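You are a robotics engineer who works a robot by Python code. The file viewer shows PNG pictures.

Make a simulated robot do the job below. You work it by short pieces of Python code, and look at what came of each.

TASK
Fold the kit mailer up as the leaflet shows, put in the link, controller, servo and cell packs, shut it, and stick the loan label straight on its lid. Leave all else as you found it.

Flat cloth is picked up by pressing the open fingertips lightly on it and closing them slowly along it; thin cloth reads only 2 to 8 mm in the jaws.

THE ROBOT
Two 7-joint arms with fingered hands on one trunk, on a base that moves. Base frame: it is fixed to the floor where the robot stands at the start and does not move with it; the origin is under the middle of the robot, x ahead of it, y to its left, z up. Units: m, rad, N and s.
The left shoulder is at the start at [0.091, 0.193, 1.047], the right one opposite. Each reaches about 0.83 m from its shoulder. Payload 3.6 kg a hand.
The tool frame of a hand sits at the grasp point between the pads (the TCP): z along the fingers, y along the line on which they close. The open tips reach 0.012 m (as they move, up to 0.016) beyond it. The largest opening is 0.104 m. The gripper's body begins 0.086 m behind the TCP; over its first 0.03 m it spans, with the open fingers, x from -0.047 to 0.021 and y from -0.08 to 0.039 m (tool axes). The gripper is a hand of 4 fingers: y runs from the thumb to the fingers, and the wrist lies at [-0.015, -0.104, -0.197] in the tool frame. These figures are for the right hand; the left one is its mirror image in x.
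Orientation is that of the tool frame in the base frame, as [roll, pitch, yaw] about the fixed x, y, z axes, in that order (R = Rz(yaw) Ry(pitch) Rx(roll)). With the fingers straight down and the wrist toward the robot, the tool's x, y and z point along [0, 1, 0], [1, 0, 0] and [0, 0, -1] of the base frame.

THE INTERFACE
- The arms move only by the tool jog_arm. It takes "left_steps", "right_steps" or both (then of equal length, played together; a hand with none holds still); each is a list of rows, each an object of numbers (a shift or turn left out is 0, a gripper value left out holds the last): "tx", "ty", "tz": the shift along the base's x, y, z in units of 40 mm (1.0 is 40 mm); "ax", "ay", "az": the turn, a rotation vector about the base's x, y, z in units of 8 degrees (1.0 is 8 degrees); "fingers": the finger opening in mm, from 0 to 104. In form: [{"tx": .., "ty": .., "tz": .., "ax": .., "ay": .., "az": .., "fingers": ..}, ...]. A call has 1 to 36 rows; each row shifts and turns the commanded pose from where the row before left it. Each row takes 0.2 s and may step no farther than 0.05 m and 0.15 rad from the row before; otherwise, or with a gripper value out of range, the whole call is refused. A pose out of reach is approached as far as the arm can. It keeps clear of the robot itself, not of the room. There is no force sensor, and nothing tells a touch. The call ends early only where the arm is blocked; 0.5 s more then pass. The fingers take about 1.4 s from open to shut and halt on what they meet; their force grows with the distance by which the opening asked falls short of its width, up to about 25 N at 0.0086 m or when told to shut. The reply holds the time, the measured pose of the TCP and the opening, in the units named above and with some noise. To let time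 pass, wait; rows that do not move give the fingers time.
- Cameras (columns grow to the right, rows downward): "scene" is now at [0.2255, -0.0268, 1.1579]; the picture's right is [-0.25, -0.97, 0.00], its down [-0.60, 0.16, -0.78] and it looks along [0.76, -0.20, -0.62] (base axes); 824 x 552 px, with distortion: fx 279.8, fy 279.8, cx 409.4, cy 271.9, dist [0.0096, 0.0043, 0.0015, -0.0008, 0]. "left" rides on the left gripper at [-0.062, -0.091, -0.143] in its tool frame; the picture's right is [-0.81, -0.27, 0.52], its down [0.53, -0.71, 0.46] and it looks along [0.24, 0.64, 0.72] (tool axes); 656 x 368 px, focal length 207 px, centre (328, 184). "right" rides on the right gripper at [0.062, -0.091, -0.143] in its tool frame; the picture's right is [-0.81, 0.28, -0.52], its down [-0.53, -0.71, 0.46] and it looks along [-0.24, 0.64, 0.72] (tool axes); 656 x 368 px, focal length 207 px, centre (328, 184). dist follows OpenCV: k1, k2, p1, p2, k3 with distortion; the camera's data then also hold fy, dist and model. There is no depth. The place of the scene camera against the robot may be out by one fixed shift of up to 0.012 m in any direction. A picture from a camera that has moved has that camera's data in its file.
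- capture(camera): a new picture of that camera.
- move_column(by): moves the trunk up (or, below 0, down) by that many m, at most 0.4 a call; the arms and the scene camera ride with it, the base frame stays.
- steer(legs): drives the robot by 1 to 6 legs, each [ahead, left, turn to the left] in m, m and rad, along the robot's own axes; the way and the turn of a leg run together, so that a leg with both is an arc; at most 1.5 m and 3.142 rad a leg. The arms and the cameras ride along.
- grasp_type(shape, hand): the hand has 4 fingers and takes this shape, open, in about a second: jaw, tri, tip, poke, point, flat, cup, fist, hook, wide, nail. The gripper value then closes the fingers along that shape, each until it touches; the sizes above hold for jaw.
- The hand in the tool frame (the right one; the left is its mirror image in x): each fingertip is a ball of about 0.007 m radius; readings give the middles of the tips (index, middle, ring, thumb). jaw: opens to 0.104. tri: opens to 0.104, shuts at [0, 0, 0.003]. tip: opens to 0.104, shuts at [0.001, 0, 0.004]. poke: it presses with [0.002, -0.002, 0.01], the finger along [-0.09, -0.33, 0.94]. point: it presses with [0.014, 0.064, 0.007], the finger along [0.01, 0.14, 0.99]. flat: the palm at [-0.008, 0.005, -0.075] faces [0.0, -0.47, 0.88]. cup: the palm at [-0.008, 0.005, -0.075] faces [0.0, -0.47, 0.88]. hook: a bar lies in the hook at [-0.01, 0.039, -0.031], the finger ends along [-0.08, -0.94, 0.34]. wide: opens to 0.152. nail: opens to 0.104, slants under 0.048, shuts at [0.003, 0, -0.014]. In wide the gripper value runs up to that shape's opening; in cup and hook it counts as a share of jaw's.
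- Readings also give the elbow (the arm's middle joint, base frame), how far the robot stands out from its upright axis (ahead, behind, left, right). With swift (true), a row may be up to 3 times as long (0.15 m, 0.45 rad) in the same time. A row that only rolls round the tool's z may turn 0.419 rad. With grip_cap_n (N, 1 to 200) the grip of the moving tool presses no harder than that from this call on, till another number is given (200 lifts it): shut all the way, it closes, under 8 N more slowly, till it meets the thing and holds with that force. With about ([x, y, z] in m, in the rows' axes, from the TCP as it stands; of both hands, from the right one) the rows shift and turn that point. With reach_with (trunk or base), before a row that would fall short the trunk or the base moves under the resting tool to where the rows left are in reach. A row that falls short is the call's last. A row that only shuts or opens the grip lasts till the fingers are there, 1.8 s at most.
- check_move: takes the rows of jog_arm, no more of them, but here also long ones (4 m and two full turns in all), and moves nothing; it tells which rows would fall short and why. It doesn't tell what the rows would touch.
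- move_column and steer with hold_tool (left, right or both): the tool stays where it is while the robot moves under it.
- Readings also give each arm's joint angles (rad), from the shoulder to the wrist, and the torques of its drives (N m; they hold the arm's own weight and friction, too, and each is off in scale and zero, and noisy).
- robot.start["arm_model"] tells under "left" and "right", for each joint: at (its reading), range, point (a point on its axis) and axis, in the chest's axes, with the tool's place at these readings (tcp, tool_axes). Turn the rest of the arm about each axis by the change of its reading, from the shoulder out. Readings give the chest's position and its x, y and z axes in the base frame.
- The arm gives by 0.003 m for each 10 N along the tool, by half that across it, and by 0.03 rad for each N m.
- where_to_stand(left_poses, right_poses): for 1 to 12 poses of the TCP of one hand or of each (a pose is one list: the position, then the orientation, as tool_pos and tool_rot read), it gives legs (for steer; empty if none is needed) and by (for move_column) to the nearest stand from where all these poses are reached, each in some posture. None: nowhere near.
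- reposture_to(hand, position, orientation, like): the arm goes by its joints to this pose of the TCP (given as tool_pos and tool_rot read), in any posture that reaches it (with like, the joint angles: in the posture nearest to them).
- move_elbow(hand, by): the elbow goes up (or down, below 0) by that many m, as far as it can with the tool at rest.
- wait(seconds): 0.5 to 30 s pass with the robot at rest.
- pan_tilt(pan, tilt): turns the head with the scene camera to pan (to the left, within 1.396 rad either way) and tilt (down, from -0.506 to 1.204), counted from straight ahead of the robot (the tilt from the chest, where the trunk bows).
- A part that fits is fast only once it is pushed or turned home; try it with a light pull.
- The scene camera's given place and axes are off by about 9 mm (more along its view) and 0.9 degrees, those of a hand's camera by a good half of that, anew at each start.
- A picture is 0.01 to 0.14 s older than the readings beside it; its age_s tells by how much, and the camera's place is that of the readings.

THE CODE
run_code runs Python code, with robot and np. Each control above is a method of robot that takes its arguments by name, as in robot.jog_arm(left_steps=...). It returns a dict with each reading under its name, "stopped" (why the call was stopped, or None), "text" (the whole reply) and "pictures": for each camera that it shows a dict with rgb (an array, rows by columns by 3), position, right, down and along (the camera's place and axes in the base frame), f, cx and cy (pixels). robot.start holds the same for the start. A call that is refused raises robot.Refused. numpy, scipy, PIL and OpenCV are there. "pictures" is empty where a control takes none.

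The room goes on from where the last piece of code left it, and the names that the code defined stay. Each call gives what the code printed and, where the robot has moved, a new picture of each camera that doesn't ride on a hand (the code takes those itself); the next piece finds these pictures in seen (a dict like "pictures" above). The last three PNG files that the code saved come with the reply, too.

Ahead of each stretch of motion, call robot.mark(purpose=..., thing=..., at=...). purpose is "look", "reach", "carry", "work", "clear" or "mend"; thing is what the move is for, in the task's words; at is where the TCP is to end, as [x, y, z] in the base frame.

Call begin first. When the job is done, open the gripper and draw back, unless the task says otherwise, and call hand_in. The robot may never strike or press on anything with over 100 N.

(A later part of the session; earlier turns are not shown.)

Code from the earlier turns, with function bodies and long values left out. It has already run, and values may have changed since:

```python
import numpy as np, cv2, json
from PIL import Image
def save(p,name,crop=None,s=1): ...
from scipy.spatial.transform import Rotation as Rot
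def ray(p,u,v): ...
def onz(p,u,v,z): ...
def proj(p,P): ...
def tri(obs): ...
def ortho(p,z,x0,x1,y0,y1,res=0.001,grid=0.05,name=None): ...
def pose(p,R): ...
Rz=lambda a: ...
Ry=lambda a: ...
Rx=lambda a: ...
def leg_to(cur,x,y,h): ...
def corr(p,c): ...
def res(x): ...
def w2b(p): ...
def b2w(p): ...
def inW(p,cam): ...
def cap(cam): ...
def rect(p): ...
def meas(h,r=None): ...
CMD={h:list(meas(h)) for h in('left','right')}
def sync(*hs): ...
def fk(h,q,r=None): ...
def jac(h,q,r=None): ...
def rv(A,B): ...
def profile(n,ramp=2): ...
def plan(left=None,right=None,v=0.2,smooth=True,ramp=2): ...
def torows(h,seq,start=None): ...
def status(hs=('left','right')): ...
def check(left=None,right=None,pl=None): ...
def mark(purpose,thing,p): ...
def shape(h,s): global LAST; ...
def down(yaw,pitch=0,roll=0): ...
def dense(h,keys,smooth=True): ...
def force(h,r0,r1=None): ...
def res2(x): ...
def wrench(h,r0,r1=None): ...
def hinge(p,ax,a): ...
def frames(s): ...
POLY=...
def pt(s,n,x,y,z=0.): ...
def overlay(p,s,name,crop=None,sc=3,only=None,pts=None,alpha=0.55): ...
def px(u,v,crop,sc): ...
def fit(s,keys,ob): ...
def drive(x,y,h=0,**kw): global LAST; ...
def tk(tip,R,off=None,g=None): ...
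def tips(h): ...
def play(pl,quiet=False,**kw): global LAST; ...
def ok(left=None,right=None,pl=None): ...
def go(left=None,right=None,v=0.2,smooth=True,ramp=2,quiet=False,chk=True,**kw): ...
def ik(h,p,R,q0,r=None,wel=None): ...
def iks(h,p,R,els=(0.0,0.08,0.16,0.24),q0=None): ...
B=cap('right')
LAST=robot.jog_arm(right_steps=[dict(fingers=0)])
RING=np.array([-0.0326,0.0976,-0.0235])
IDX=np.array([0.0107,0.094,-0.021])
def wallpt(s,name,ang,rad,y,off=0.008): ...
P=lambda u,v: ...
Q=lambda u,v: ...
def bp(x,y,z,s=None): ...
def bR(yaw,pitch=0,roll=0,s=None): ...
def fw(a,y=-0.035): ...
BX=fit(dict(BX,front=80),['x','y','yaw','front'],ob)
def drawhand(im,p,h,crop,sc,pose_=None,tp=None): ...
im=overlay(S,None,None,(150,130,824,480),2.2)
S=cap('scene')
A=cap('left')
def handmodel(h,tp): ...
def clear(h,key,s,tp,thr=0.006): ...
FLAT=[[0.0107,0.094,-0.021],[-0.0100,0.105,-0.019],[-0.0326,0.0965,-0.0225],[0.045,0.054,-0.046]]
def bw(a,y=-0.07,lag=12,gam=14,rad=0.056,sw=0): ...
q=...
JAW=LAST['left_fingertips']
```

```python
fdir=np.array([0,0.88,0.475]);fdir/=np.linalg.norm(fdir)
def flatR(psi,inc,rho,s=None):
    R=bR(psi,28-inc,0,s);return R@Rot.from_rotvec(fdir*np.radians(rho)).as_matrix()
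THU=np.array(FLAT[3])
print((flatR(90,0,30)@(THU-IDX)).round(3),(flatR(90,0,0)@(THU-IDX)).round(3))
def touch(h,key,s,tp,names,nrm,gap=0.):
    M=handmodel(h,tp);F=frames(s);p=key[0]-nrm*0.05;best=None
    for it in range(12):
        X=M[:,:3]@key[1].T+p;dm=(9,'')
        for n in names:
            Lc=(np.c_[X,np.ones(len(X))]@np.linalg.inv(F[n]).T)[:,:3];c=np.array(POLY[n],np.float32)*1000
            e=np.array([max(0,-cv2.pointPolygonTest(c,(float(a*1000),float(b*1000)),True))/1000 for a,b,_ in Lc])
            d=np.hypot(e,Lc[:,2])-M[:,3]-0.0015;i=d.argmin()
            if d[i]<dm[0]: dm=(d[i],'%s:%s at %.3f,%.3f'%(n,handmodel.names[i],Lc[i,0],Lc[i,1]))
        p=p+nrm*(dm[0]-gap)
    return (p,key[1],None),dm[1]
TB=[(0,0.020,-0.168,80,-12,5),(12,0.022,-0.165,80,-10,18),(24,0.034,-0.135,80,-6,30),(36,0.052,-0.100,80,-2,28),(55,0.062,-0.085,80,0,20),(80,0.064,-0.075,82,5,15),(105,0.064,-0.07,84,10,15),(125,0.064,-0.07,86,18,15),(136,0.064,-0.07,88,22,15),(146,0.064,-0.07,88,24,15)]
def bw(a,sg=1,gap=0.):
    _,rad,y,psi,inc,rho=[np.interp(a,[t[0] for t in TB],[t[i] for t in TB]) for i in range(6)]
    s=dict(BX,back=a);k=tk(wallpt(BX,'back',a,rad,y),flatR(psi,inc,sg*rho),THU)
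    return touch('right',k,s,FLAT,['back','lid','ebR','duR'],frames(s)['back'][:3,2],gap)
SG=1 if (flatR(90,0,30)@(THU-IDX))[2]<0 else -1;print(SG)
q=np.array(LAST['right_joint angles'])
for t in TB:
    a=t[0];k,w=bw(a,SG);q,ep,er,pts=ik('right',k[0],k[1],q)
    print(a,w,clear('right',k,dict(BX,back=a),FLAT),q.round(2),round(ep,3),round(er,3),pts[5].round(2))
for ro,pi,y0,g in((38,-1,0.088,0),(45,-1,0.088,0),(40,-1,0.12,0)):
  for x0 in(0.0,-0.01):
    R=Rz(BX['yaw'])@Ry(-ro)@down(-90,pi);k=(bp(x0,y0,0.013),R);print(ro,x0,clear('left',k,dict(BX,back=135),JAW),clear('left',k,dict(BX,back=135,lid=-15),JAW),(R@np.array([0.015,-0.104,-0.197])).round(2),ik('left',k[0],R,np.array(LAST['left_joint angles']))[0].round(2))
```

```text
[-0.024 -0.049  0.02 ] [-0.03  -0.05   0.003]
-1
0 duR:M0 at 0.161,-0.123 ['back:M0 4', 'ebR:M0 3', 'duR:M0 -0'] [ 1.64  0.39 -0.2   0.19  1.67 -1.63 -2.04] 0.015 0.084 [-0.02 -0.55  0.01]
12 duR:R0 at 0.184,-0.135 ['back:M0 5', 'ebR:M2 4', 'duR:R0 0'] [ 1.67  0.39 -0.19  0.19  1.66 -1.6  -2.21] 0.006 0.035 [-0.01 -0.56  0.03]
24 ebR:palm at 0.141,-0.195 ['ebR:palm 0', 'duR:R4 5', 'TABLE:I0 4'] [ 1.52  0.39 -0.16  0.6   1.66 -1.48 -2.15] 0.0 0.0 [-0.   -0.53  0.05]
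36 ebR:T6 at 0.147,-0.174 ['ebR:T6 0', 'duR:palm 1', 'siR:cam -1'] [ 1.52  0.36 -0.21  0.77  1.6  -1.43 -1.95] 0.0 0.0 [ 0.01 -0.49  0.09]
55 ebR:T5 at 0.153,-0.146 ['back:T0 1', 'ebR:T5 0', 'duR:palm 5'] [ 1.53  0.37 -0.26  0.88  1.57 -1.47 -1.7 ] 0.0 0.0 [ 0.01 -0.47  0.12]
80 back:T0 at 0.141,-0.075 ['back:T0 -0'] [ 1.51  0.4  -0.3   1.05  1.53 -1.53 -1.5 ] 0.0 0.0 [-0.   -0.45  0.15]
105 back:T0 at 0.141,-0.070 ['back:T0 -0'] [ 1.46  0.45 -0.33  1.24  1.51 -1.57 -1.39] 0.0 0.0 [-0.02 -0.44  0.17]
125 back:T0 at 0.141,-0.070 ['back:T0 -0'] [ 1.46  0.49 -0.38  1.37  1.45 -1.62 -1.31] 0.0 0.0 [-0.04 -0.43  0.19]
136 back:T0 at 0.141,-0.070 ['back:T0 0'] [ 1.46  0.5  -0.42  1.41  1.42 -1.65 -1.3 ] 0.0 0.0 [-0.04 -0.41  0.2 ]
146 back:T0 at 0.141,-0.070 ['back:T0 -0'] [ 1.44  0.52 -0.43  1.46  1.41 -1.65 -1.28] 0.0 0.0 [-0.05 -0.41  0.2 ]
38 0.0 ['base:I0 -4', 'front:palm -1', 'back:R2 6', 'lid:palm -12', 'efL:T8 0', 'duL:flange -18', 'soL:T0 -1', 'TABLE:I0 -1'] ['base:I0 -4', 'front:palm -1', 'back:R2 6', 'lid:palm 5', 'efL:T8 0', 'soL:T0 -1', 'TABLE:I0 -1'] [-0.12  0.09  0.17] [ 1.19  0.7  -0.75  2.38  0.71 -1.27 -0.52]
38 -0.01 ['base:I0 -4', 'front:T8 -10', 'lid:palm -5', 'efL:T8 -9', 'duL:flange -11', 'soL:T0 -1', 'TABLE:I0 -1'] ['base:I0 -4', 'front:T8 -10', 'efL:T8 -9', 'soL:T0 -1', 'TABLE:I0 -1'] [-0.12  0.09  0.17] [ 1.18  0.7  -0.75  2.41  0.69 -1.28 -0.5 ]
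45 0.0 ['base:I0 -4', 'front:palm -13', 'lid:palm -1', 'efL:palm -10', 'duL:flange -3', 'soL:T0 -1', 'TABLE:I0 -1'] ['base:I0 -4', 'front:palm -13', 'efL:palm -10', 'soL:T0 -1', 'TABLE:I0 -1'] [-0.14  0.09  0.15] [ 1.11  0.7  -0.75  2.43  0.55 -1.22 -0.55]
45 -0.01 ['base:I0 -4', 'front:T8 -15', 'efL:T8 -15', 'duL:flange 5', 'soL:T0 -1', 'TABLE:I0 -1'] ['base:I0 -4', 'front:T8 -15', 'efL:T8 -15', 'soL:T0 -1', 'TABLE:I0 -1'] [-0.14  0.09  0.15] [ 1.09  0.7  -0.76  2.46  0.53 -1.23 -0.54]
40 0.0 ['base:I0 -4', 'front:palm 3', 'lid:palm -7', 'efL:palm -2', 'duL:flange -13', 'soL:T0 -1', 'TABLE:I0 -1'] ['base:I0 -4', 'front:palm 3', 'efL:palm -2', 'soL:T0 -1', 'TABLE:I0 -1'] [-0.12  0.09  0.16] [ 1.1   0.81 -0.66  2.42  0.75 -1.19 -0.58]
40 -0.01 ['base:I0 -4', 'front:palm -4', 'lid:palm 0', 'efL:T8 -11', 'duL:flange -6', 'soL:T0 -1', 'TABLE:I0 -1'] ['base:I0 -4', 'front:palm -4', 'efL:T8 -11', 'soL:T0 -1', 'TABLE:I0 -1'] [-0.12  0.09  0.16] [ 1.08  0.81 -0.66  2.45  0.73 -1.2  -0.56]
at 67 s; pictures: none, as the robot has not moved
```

```python
mark('reach','back wall',[-0.08,-0.50,-0.05])
go(left=[CMD['left'][0]+[0,0,0.02],(CMD['left'][0]+[-0.02,-0.02,0.04],None,90)],right=[([-0.29,-0.47,0.0],down(82,28)),([-0.25,-0.62,-0.01],down(78,32))],quiet=True)
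drive(-0.570,-0.175,10);sync();status()
TB=[(0,0.024,-0.166,86,-14,5),(12,0.024,-0.160,87,-14,16),(24,0.034,-0.125,88,-14,30),(36,0.050,-0.098,90,-12,28),(55,0.060,-0.080,90,-6,22),(80,0.064,-0.070,86,3,15),(105,0.064,-0.065,86,10,15),(125,0.064,-0.065,86,18,15),(136,0.064,-0.065,88,22,15),(146,0.064,-0.065,88,24,15)]
q=np.array([1.2,0.4,-0.2,1.0,1.6,-1.5,-2.0])
for t in TB:
    a=t[0];k,w=bw(a,SG);q,ep,er,pts=ik('right',k[0],k[1],q)
    print(a,w,clear('right',k,dict(BX,back=a),FLAT),q.round(2),round(ep,3),round(er,3),pts[5].round(2))
S=cap('scene');overlay(S,BX,'a.png',(300,190,750,510),3)
```

```text
stopped None at [-0.5691 -0.1733] 10.15 [0.555, 0.288, 0.405, 0.719]
left W [-0.0881 -0.0531  0.0453] err mm [0. 0. 0.] rot err [0. 0. 0.] grip 0.0913 q [1.583, 0.515, -0.759, 1.812, 1.419, -1.553, -0.466] elbow [-0.3   0.21  0.11]
right W [-0.1252 -0.5757 -0.0089] err mm [0. 0. 0.] rot err [0. 0. 0.] grip 0.0002 q [0.618, 1.159, 0.213, 0.997, 2.276, -1.915, -1.766] elbow [-0.37 -0.63  0.13]
0 duR:M0 at 0.159,-0.115 ['back:M0 1', 'lid:M0 3', 'ebR:M0 2', 'duR:M0 -0'] [ 1.31  0.56 -0.05  0.6   1.8  -1.77 -1.89] 0.0 0.0 [ 0.04 -0.56 -0.02]
12 duR:M0 at 0.161,-0.110 ['back:M0 2', 'lid:M0 1', 'ebR:M1 4', 'duR:M0 0'] [ 1.23  0.56  0.01  0.78  1.82 -1.69 -1.95] 0.0 0.0 [ 0.03 -0.55  0.  ]
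24 lid:M0 at 0.172,-0.077 ['lid:M0 0', 'duR:R1 3'] [ 1.16  0.5   0.07  1.    1.82 -1.56 -2.03] 0.0 0.0 [ 0.03 -0.52  0.02]
36 lid:M0 at 0.188,-0.047 ['back:T0 0', 'lid:M0 0', 'ebR:T1 4', 'siR:cam 4'] [ 1.2   0.49  0.01  1.1   1.79 -1.55 -1.89] 0.0 0.0 [ 0.04 -0.49  0.06]
55 back:T0 at 0.137,-0.080 ['back:T0 0'] [ 1.23  0.51 -0.05  1.22  1.72 -1.54 -1.67] 0.0 0.0 [ 0.04 -0.47  0.1 ]
80 back:T0 at 0.141,-0.070 ['back:T0 0'] [ 1.18  0.59 -0.09  1.48  1.62 -1.53 -1.34] 0.0 0.0 [ 0.01 -0.45  0.15]
105 back:T0 at 0.141,-0.065 ['back:T0 -0'] [ 1.14  0.64 -0.1   1.67  1.56 -1.54 -1.2 ] 0.0 0.0 [-0.01 -0.44  0.17]
125 back:T0 at 0.141,-0.065 ['back:T0 0'] [ 1.13  0.69 -0.14  1.8   1.5  -1.58 -1.1 ] 0.0 0.0 [-0.04 -0.42  0.19]
136 back:T0 at 0.141,-0.065 ['back:T0 -0'] [ 1.14  0.71 -0.18  1.83  1.47 -1.62 -1.09] 0.0 0.0 [-0.04 -0.41  0.2 ]
146 back:T0 at 0.141,-0.065 ['back:T0 -0'] [ 1.12  0.72 -0.18  1.87  1.45 -1.62 -1.07] 0.0 0.0 [-0.05 -0.41  0.2 ]
at 70 s; pictures: scene, a.png
```

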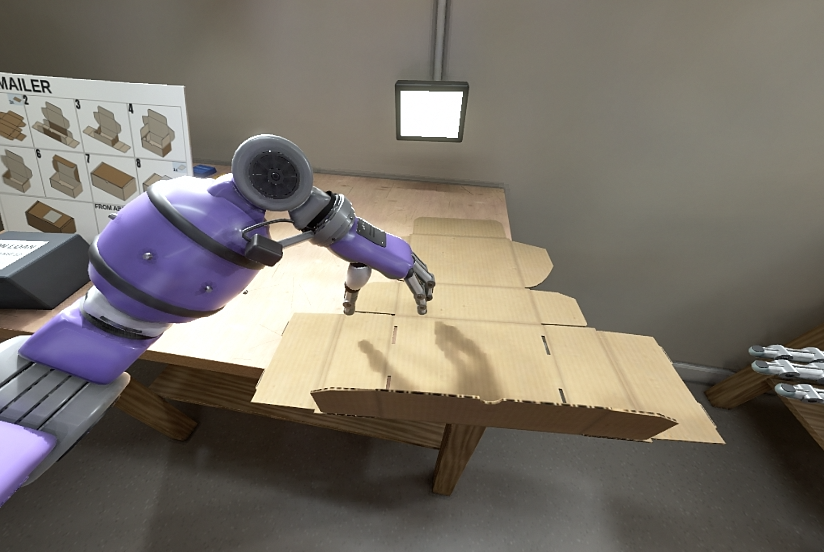

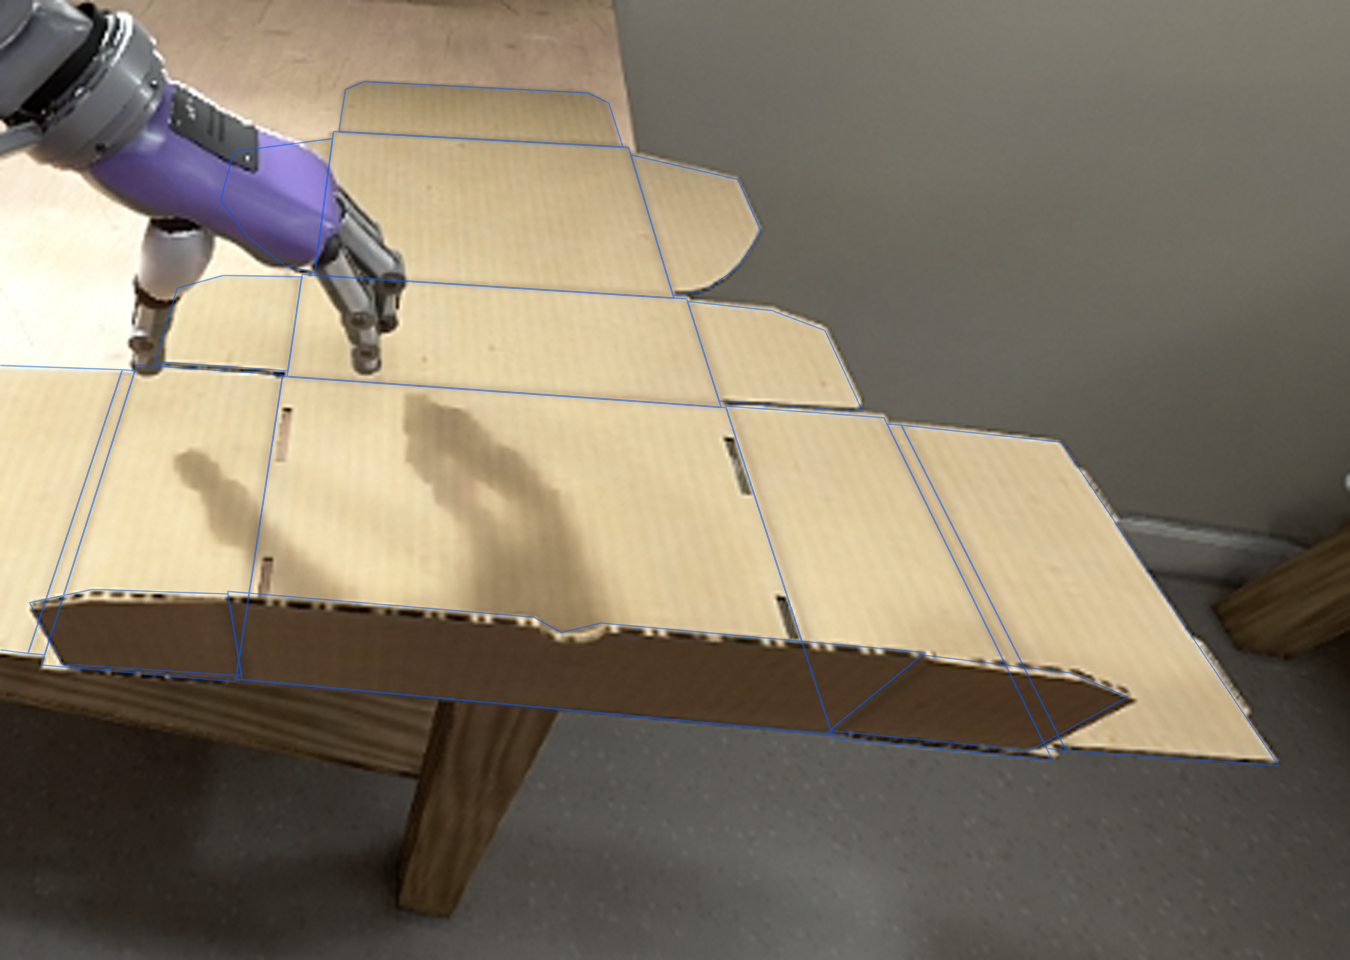

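```python
RH=Rz(BX['yaw'])@Ry(-34)@down(-90,-1)
kl=[(bp(0.002,0.105,0.028),RH,100),(bp(-0.002,0.105,0.008),RH,100)]
print(clear('left',(bp(-0.002,0.105,0.015),RH),dict(BX,back=135),JAW),ik('left',kl[1][0],RH,np.array(LAST['left_joint angles']))[:3])
k0=bw(0,SG)[0]
kr=[(k0[0]+[-0.03,-0.12,-0.02],k0[1]),(k0[0]+[0,-0.04,-0.014],k0[1]),(k0[0]+[0,0.0,-0.008],k0[1])]
pl=plan(left=kl,right=kr,v=0.16)
for k in pl['right']: 
    c=clear('right',k,BX,FLAT)
    if c: print(c)
mark('reach','back wall',kr[-1][0])
assert ok(pl=pl);play(pl)
print(tips('left'),tips('right'))
S=cap('scene');overlay(S,BX,'a.png',(300,190,750,510),3,pts=list(tips('right')));B=cap('right');overlay(B,BX,'r.png',sc=2)
```

```text
['base:I0 -2', 'back:R2 5', 'lid:palm -14', 'efL:T8 5', 'duL:flange -26', 'soL:T0 1', 'TABLE:I0 1'] (array([ 1.24276013,  0.69768326, -0.83349482,  2.42174986,  0.83708798,
       -1.26559758, -0.54513137]), np.float64(1.080674466518161e-06), np.float64(1.0068399097997228e-05))
['siR:M0 1']
13 rows: right hand would fall short: row 5, 6, 7 (row 5: joint 6 at its end (1 is at the shoulder); short by 0.01 m and 0.017 rad; another posture of the arm reaches the last pose; with reach_with the robot looks for a place from which the rows are in reach)
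left fingertips at the last pose, as now bent (base frame): [[0.673, -0.66, 0.8], [0.687, -0.658, 0.809], [0.697, -0.655, 0.822], [0.651, -0.557, 0.805]]
right fingertips at the last pose, as now bent (base frame): [[0.85, -0.798, 0.777], [0.87, -0.785, 0.786], [0.893, -0.791, 0.786], [0.829, -0.847, 0.769]]
Traceback (most recent call last):
  File "code40", line 12, in <module>
    assert ok(pl=pl);play(pl)
           ~~^^^^^^^
AssertionError
at 70 s; pictures: scene
```

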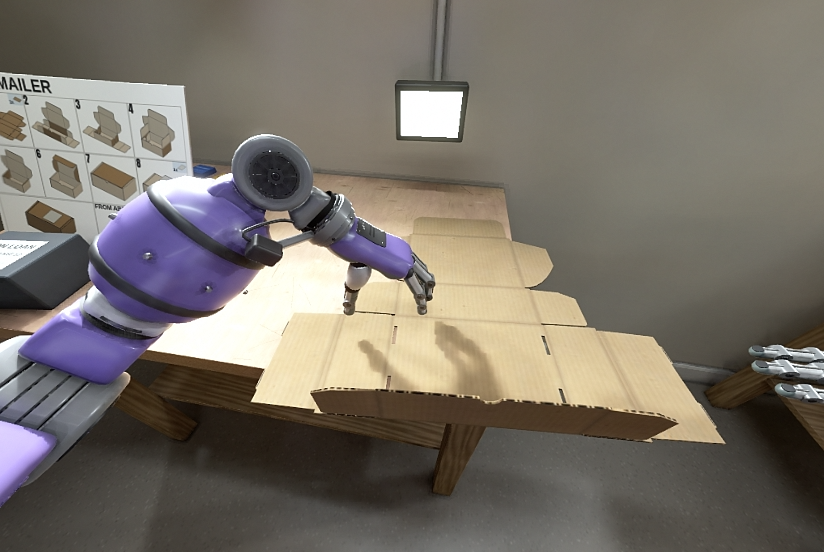

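```python
print(tips('right'))
kr=[tk([-0.085,-0.485,0.0],flatR(74,-8,0),FLAT[1]),tk([-0.035,-0.43,-0.035],flatR(74,-12,3),FLAT[1]),(k0[0]+[0,-0.04,-0.016],flatR(83,-14,-5)),(k0[0]+[0,0.0,-0.008],k0[1])]
pl=plan(left=kl,right=kr,v=0.16)
for k in pl['right']: 
    c=clear('right',k,BX,FLAT)
    if c: print(c)
assert ok(pl=pl);play(pl)
print(tips('left'),tips('right'))
S=cap('scene');overlay(S,BX,'a.png',(300,190,750,510),3,pts=list(tips('right')));B=cap('right');overlay(B,BX,'r.png',sc=2)
```

```text
[[-0.1327 -0.5066  0.0589]
 [-0.1109 -0.4961  0.0639]
 [-0.089  -0.5069  0.0639]
 [-0.1639 -0.5513  0.0614]]
13 rows: right hand would fall short: row 10 (row 10: the arm is stretched; short by 0.011 m and 0.017 rad; another posture of the arm reaches the last pose; with reach_with the robot looks for a place from which the rows are in reach)
left fingertips at the last pose, as now bent (base frame): [[0.673, -0.66, 0.8], [0.687, -0.658, 0.809], [0.697, -0.655, 0.822], [0.651, -0.557, 0.805]]
right fingertips at the last pose, as now bent (base frame): [[0.85, -0.798, 0.777], [0.87, -0.785, 0.786], [0.893, -0.791, 0.786], [0.829, -0.847, 0.769]]
Traceback (most recent call last):
  File "code41", line 8, in <module>
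    assert ok(pl=pl);play(pl)
           ~~^^^^^^^
AssertionError
at 70 s; pictures: scene
```

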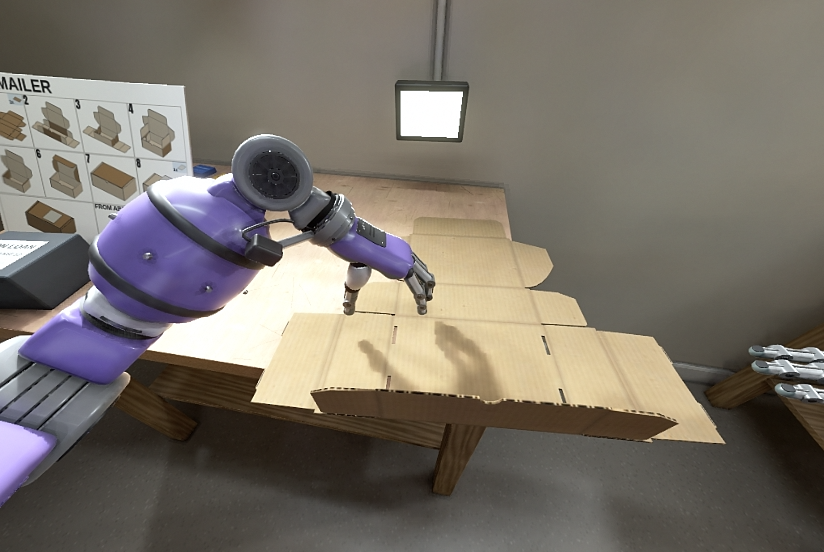

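```python
kr=[tk([-0.085,-0.485,0.0],flatR(74,-8,0),FLAT[1]),tk([-0.035,-0.42,-0.03],flatR(72,-10,-3),FLAT[1]),tk([0.0,-0.32,-0.024],flatR(76,-12,-5),FLAT[1]),(k0[0]+[0,0.0,-0.008],k0[1])]
pl=plan(left=kl,right=kr,v=0.16)
for k in pl['right']: 
    c=clear('right',k,BX,FLAT)
    if c: print(c)
assert ok(pl=pl);play(pl)
print(tips('left'),tips('right'))
S=cap('scene');overlay(S,BX,'a.png',(300,190,750,510),3,pts=list(tips('right')));B=cap('right');overlay(B,BX,'r.png',sc=2)
```

```text
t 74.1 rows 13
left W [-0.1491 -0.0765  0.0125] err mm [-0.4  1.5  4.5] rot err [-1.1 -0.6  0.3] grip 0.0964 q [1.257, 0.726, -0.843, 2.429, 0.843, -1.225, -0.527] elbow [-0.39  0.25  0.06]
right W [ 0.0286 -0.3478 -0.1007] err mm [-0.2  0.4  0.3] rot err [ 0.2 -0.1 -0.1] grip 0.0002 q [1.335, 0.59, -0.216, 0.545, 1.936, -1.726, -1.95] elbow [-0.23 -0.48  0.07]
[[-0.144  -0.1358  0.0095]
 [-0.1315 -0.1318  0.0152]
 [-0.1209 -0.1311  0.0289]
 [-0.1539 -0.019   0.0111]] [[ 0.0115 -0.2917 -0.0233]
 [ 0.0322 -0.2815 -0.0145]
 [ 0.0545 -0.2913 -0.0142]
 [-0.0175 -0.3372 -0.0314]]
at 74 s; pictures: scene, a.png, r.png
```

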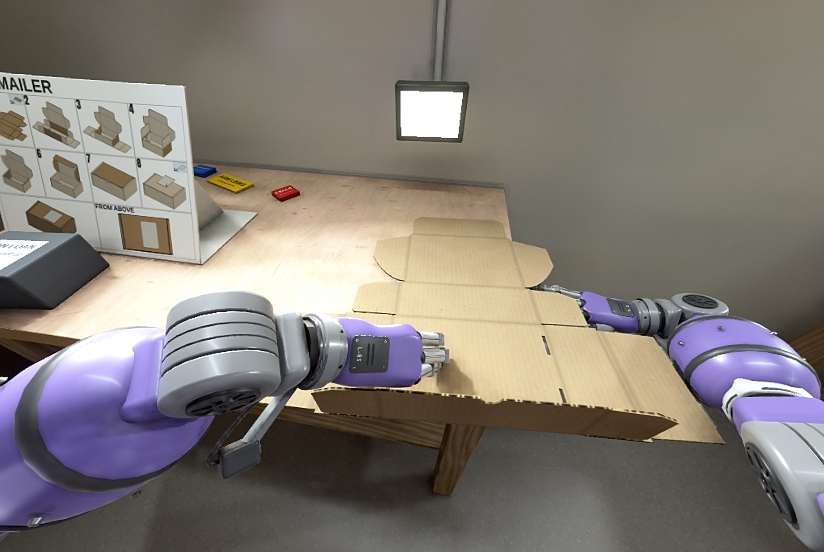

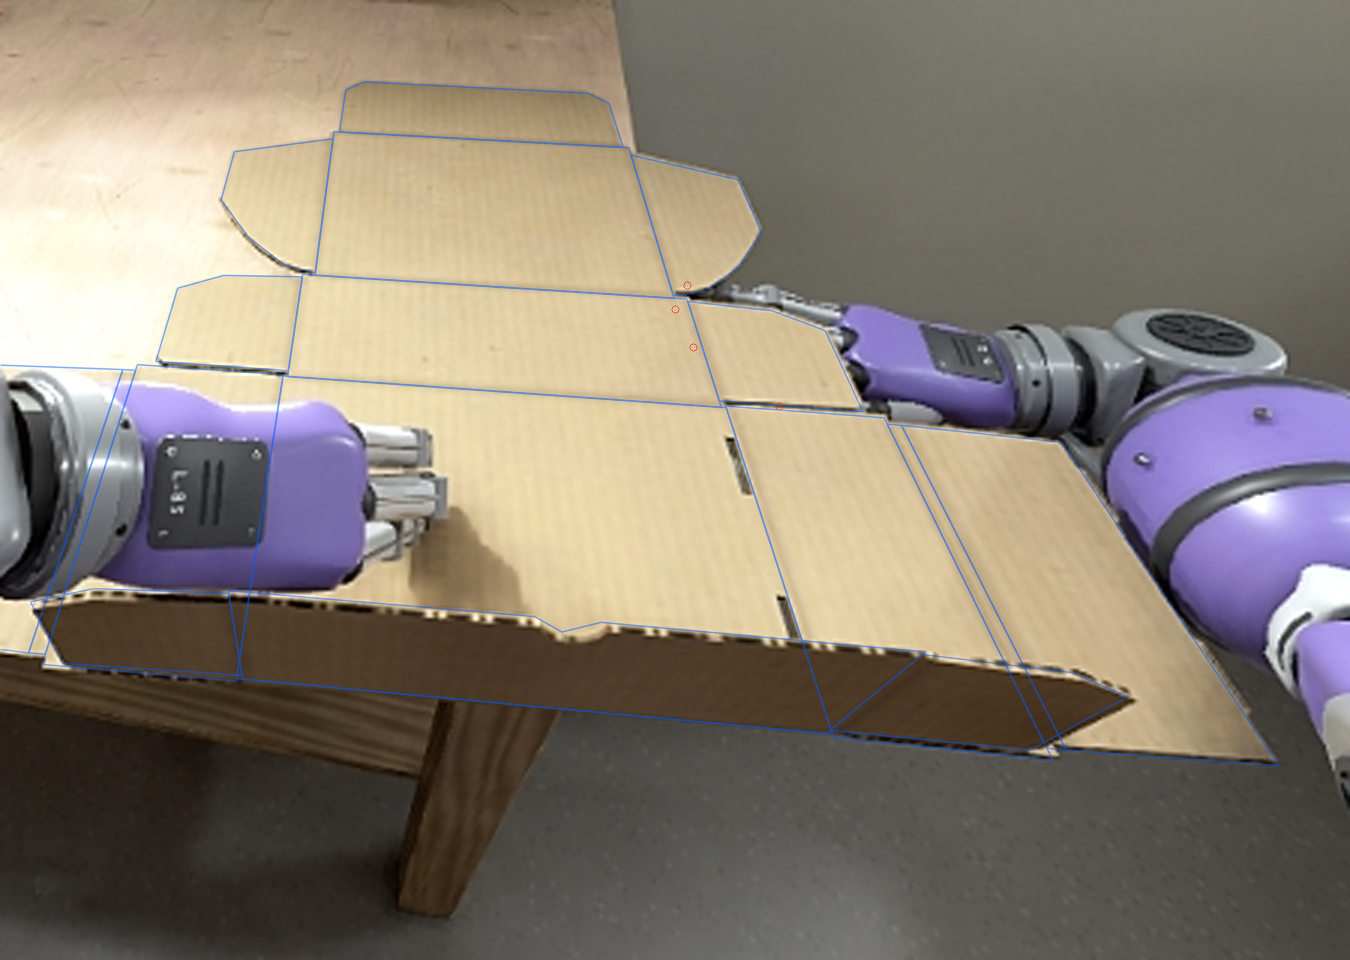

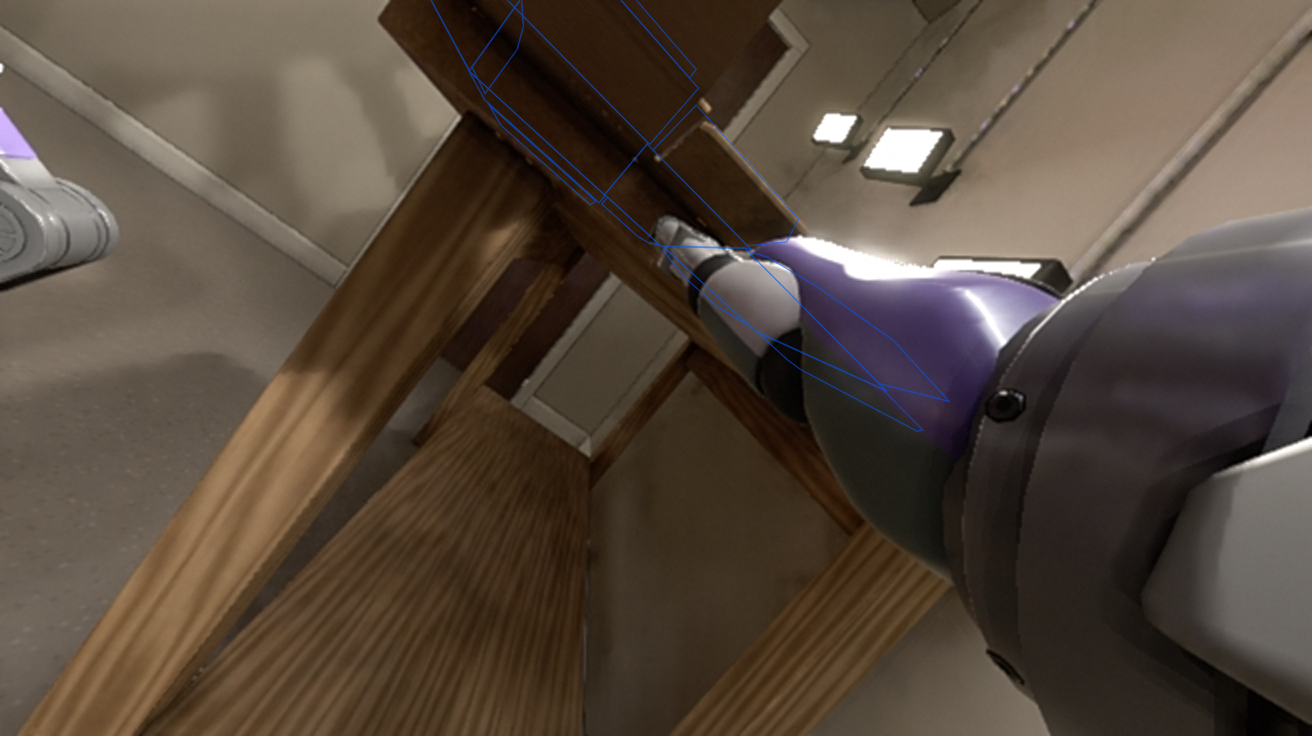

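```python
mark('work','back wall',bw(70,SG)[0][0])
kr=[bw(a,SG)[0] for a in(0,8,14,20,28,36,45,55,70)]
go(left=[CMD['left'][0]+[0,0,-0.004]],v=0.05,ramp=0,quiet=True)
pl=plan(right=kr,v=0.12)
for k in pl['right']: 
    c=[x for x in clear('right',k,dict(BX,back=170),FLAT) if x[:2] in('TA','si','so')]
    if c: print(c)
assert ok(pl=pl);play(pl)
print(tips('left'),tips('right'))
S=cap('scene');overlay(S,dict(BX,back=65),'a.png',(300,120,750,480),3,pts=list(tips('right')));B=cap('right');overlay(B,dict(BX,back=65),'r.png',sc=2)
```

```text
['TABLE:M0 6']
['TABLE:M0 5']
['TABLE:I0 5']
['TABLE:I0 -0']
['TABLE:I1 6']
['siR:cam 4']
['siR:cam 6']
t 78.2 rows 14
right W [ 0.0403 -0.2678  0.0078] err mm [-0.8  1.2  1.1] rot err [-0.  -0.6 -0. ] grip 0.0002 q [1.22, 0.686, -0.251, 1.398, 1.815, -1.382, -1.491] elbow [-0.25 -0.51  0.06]
[[-0.1453 -0.13    0.0095]
 [-0.1314 -0.1343  0.0196]
 [-0.1209 -0.1334  0.0335]
 [-0.1522 -0.0258  0.0113]] [[ 0.0072 -0.1963  0.0645]
 [ 0.024  -0.1846  0.0754]
 [ 0.0469 -0.1927  0.083 ]
 [-0.0195 -0.2429  0.0627]]
at 79 s; pictures: scene, a.png, r.png
```

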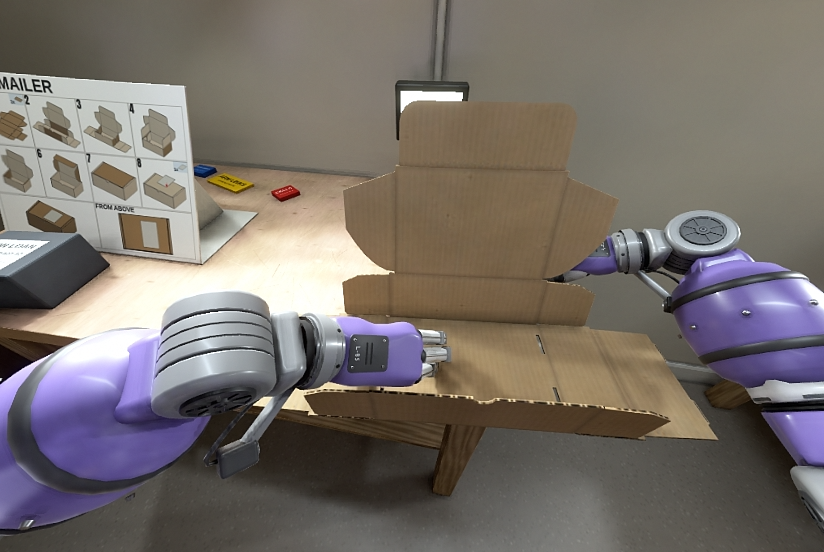

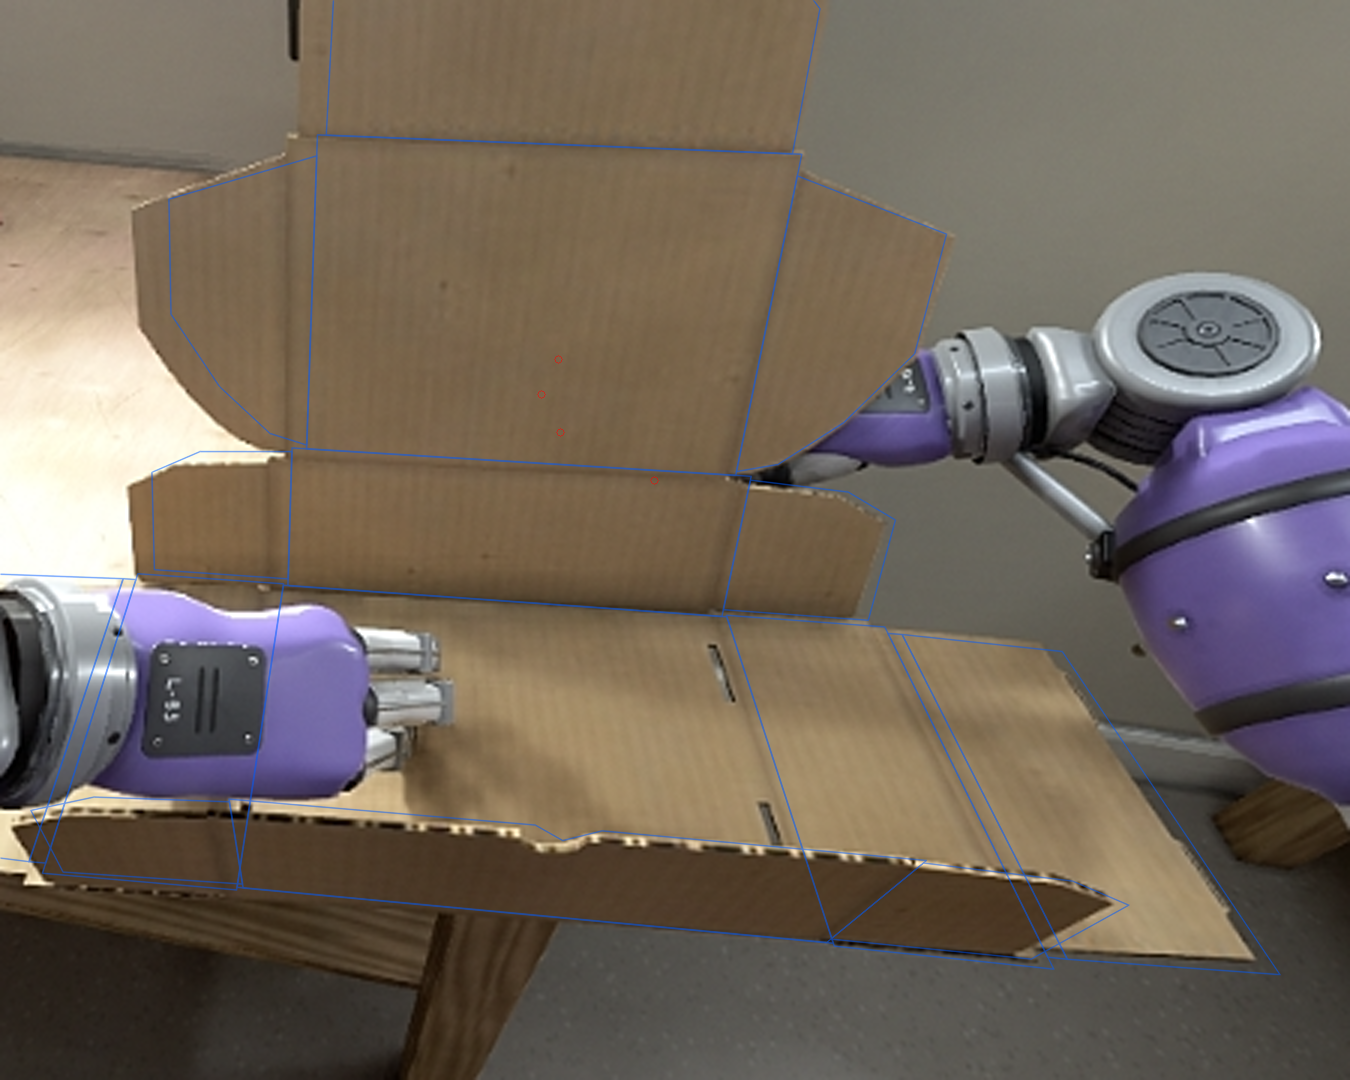

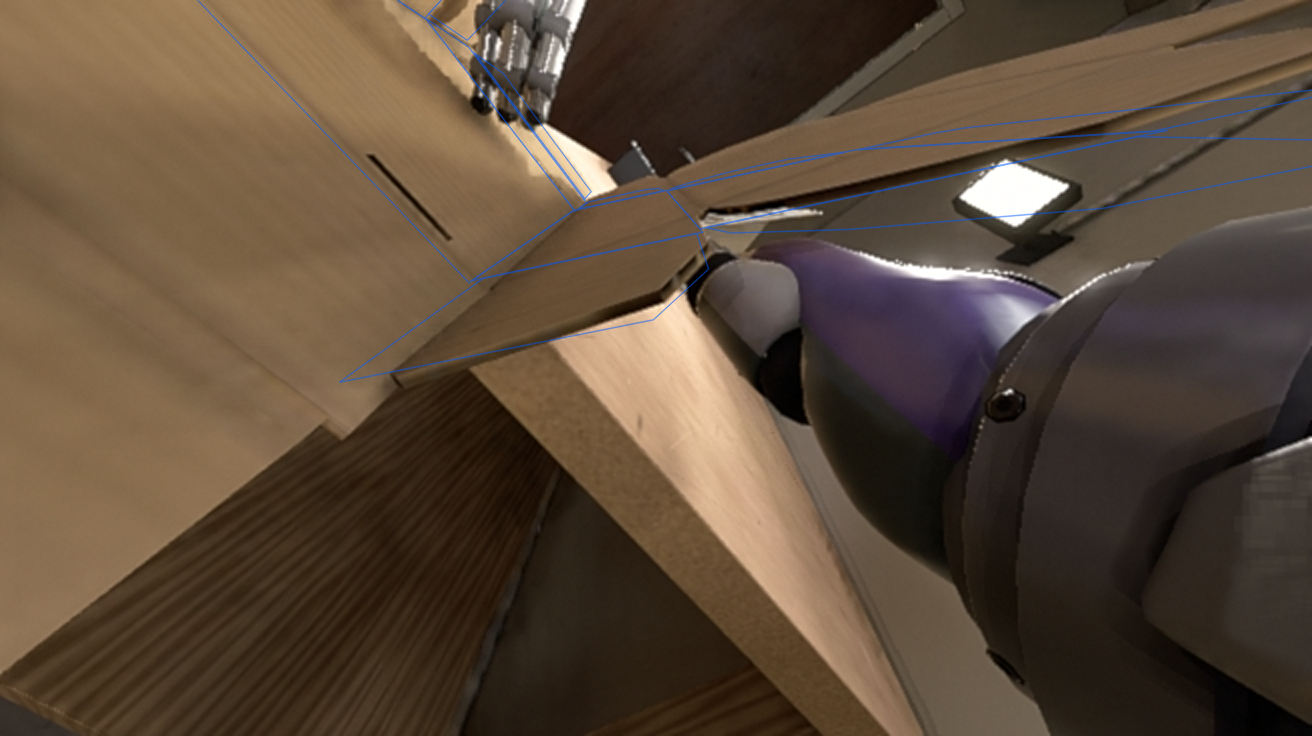

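```python
P=lambda u,v:np.array(px(u,v,(300,120),3))
ob=[(S,'base',-0.071,-0.280,P(1255,959)),(S,'base',0.071,-0.280,P(1043,643)),(S,'base',0.078,-0.117,P(716,614)),(S,'base',-0.078,0.197,P(24,883)),(S,'base',0.078,0.117,P(262,589)),(S,'efR',-0.137,-0.1875,P(1113,905)),(S,'efL',-0.137,0.1875,P(12,823)),
(S,'ebL',0.137,0.1875,P(128,486)),(S,'ebR',0.137,-0.1875,P(887,523)),(S,'lid',0.305,0.107,P(289,134)),(S,'lid',0.305,-0.107,P(803,152)),(S,'duL',0.274,0.176,P(132,210)),(S,'duR',0.274,-0.176,P(955,236))]
BX=fit(dict(BX,back=70),['x','y','yaw','back','lid'],ob);BX['lid']=0
TB[5:]=[(80,0.060,-0.070,88,3,15),(105,0.060,-0.065,88,10,15),(125,0.060,-0.065,88,18,15),(136,0.060,-0.065,88,22,15),(156,0.060,-0.065,88,24,15)]
mark('work','back wall',bw(135,SG)[0][0])
go(right=[bw(a,SG)[0] for a in(82,95,108,120)],v=0.1)
print(tips('left'),tips('right'))
S=cap('scene');overlay(S,dict(BX,back=115),'a.png',(250,60,750,480),2.6,pts=list(tips('right')));B=cap('right');overlay(B,dict(BX,back=115),'r.png',sc=2)
```

```text
fit {'x': -0.14, 'y': -0.1762, 'yaw': 6.1446, 'back': 73.5122, 'lid': -3.6865} res [0.9, 1.3, -0.3, 0.5, -1.9, -0.2, 0.4, 1.1, 1.9, -0.2, -1.3, -2.2, -0.2, 0.3, 0.1, -0.3, -0.2, 0.5, 0.2, 1.2, 0.6, 0.9, 0.5, -1.0, -0.4, 0.4]
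t 81.5 rows 8
right W [-0.0149 -0.2697  0.0185] err mm [-1.   0.   3.2] rot err [0.2 0.1 0. ] grip 0.0002 q [1.23, 0.822, -0.367, 1.724, 1.667, -1.408, -1.164] elbow [-0.26 -0.54  0.09]
[[-0.1458 -0.1301  0.0092]
 [-0.1318 -0.1345  0.0194]
 [-0.1213 -0.1336  0.0332]
 [-0.1524 -0.0264  0.011 ]] [[-0.0483 -0.1851  0.0546]
 [-0.0304 -0.1708  0.0603]
 [-0.0072 -0.1761  0.0689]
 [-0.0732 -0.2311  0.0647]]
at 83 s; pictures: scene, a.png, r.png
```

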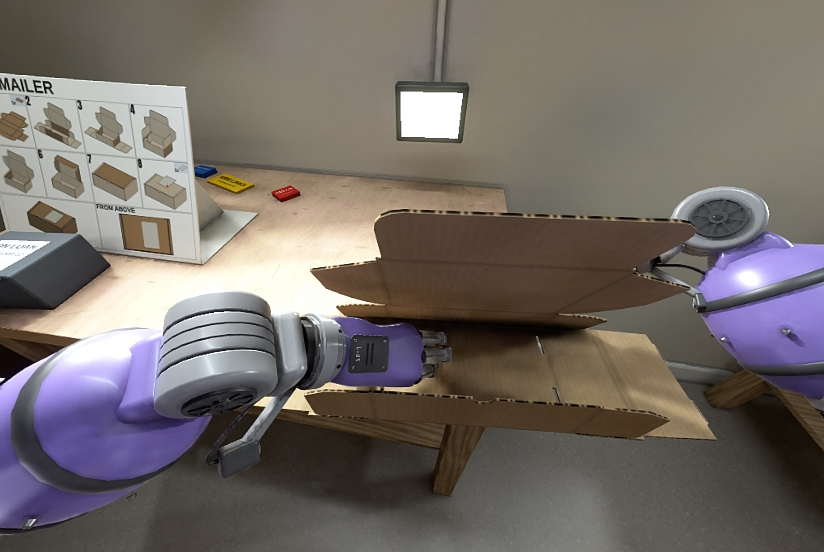

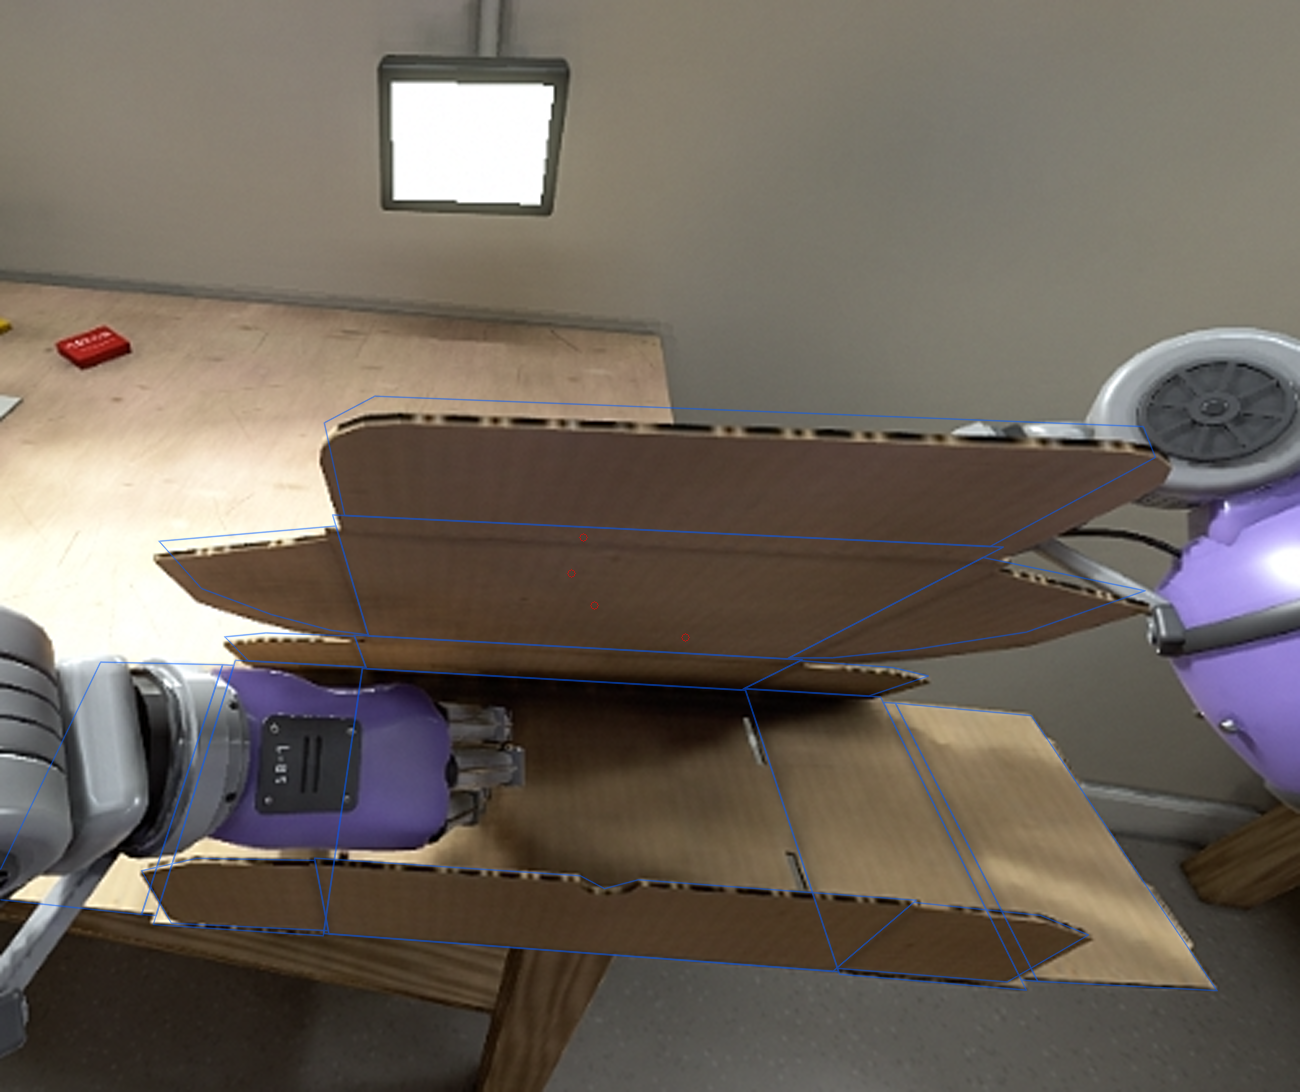

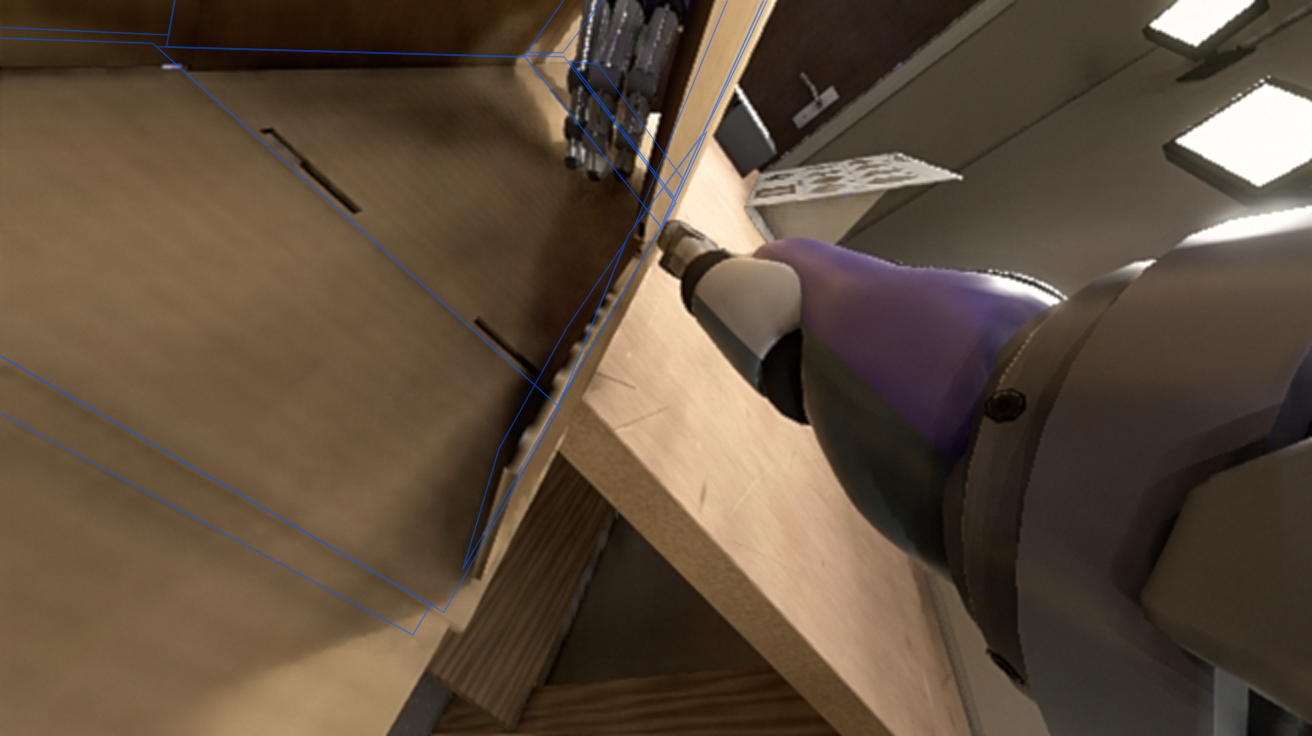

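```python
go(right=[bw(a,SG)[0] for a in(130,140)],v=0.08)
print(tips('left'),tips('right'))
S=cap('scene');overlay(S,dict(BX,back=135,lid=-12),'a.png',(250,150,800,520),2.4,pts=list(tips('right')));B=cap('right');overlay(B,dict(BX,back=135,lid=-12),'r.png',sc=2)
A=cap('left');overlay(A,dict(BX,back=135,lid=-12),'l.png',sc=2)
```

```text
t 85.9 rows 4
right W [-0.0324 -0.2786  0.0132] err mm [-0.5 -2.4  3.8] rot err [ 0.4  0.5 -0.2] grip 0.0002 q [1.225, 0.864, -0.4, 1.82, 1.602, -1.433, -1.084] elbow [-0.27 -0.55  0.09]
[[-0.1459 -0.13    0.0091]
 [-0.1319 -0.1344  0.0193]
 [-0.1215 -0.1336  0.0331]
 [-0.1524 -0.0263  0.0111]] [[-0.0652 -0.1924  0.0401]
 [-0.0477 -0.1758  0.0442]
 [-0.0244 -0.1802  0.0534]
 [-0.0835 -0.232   0.0582]]
at 87 s; pictures: scene, a.png, r.png, l.png
```

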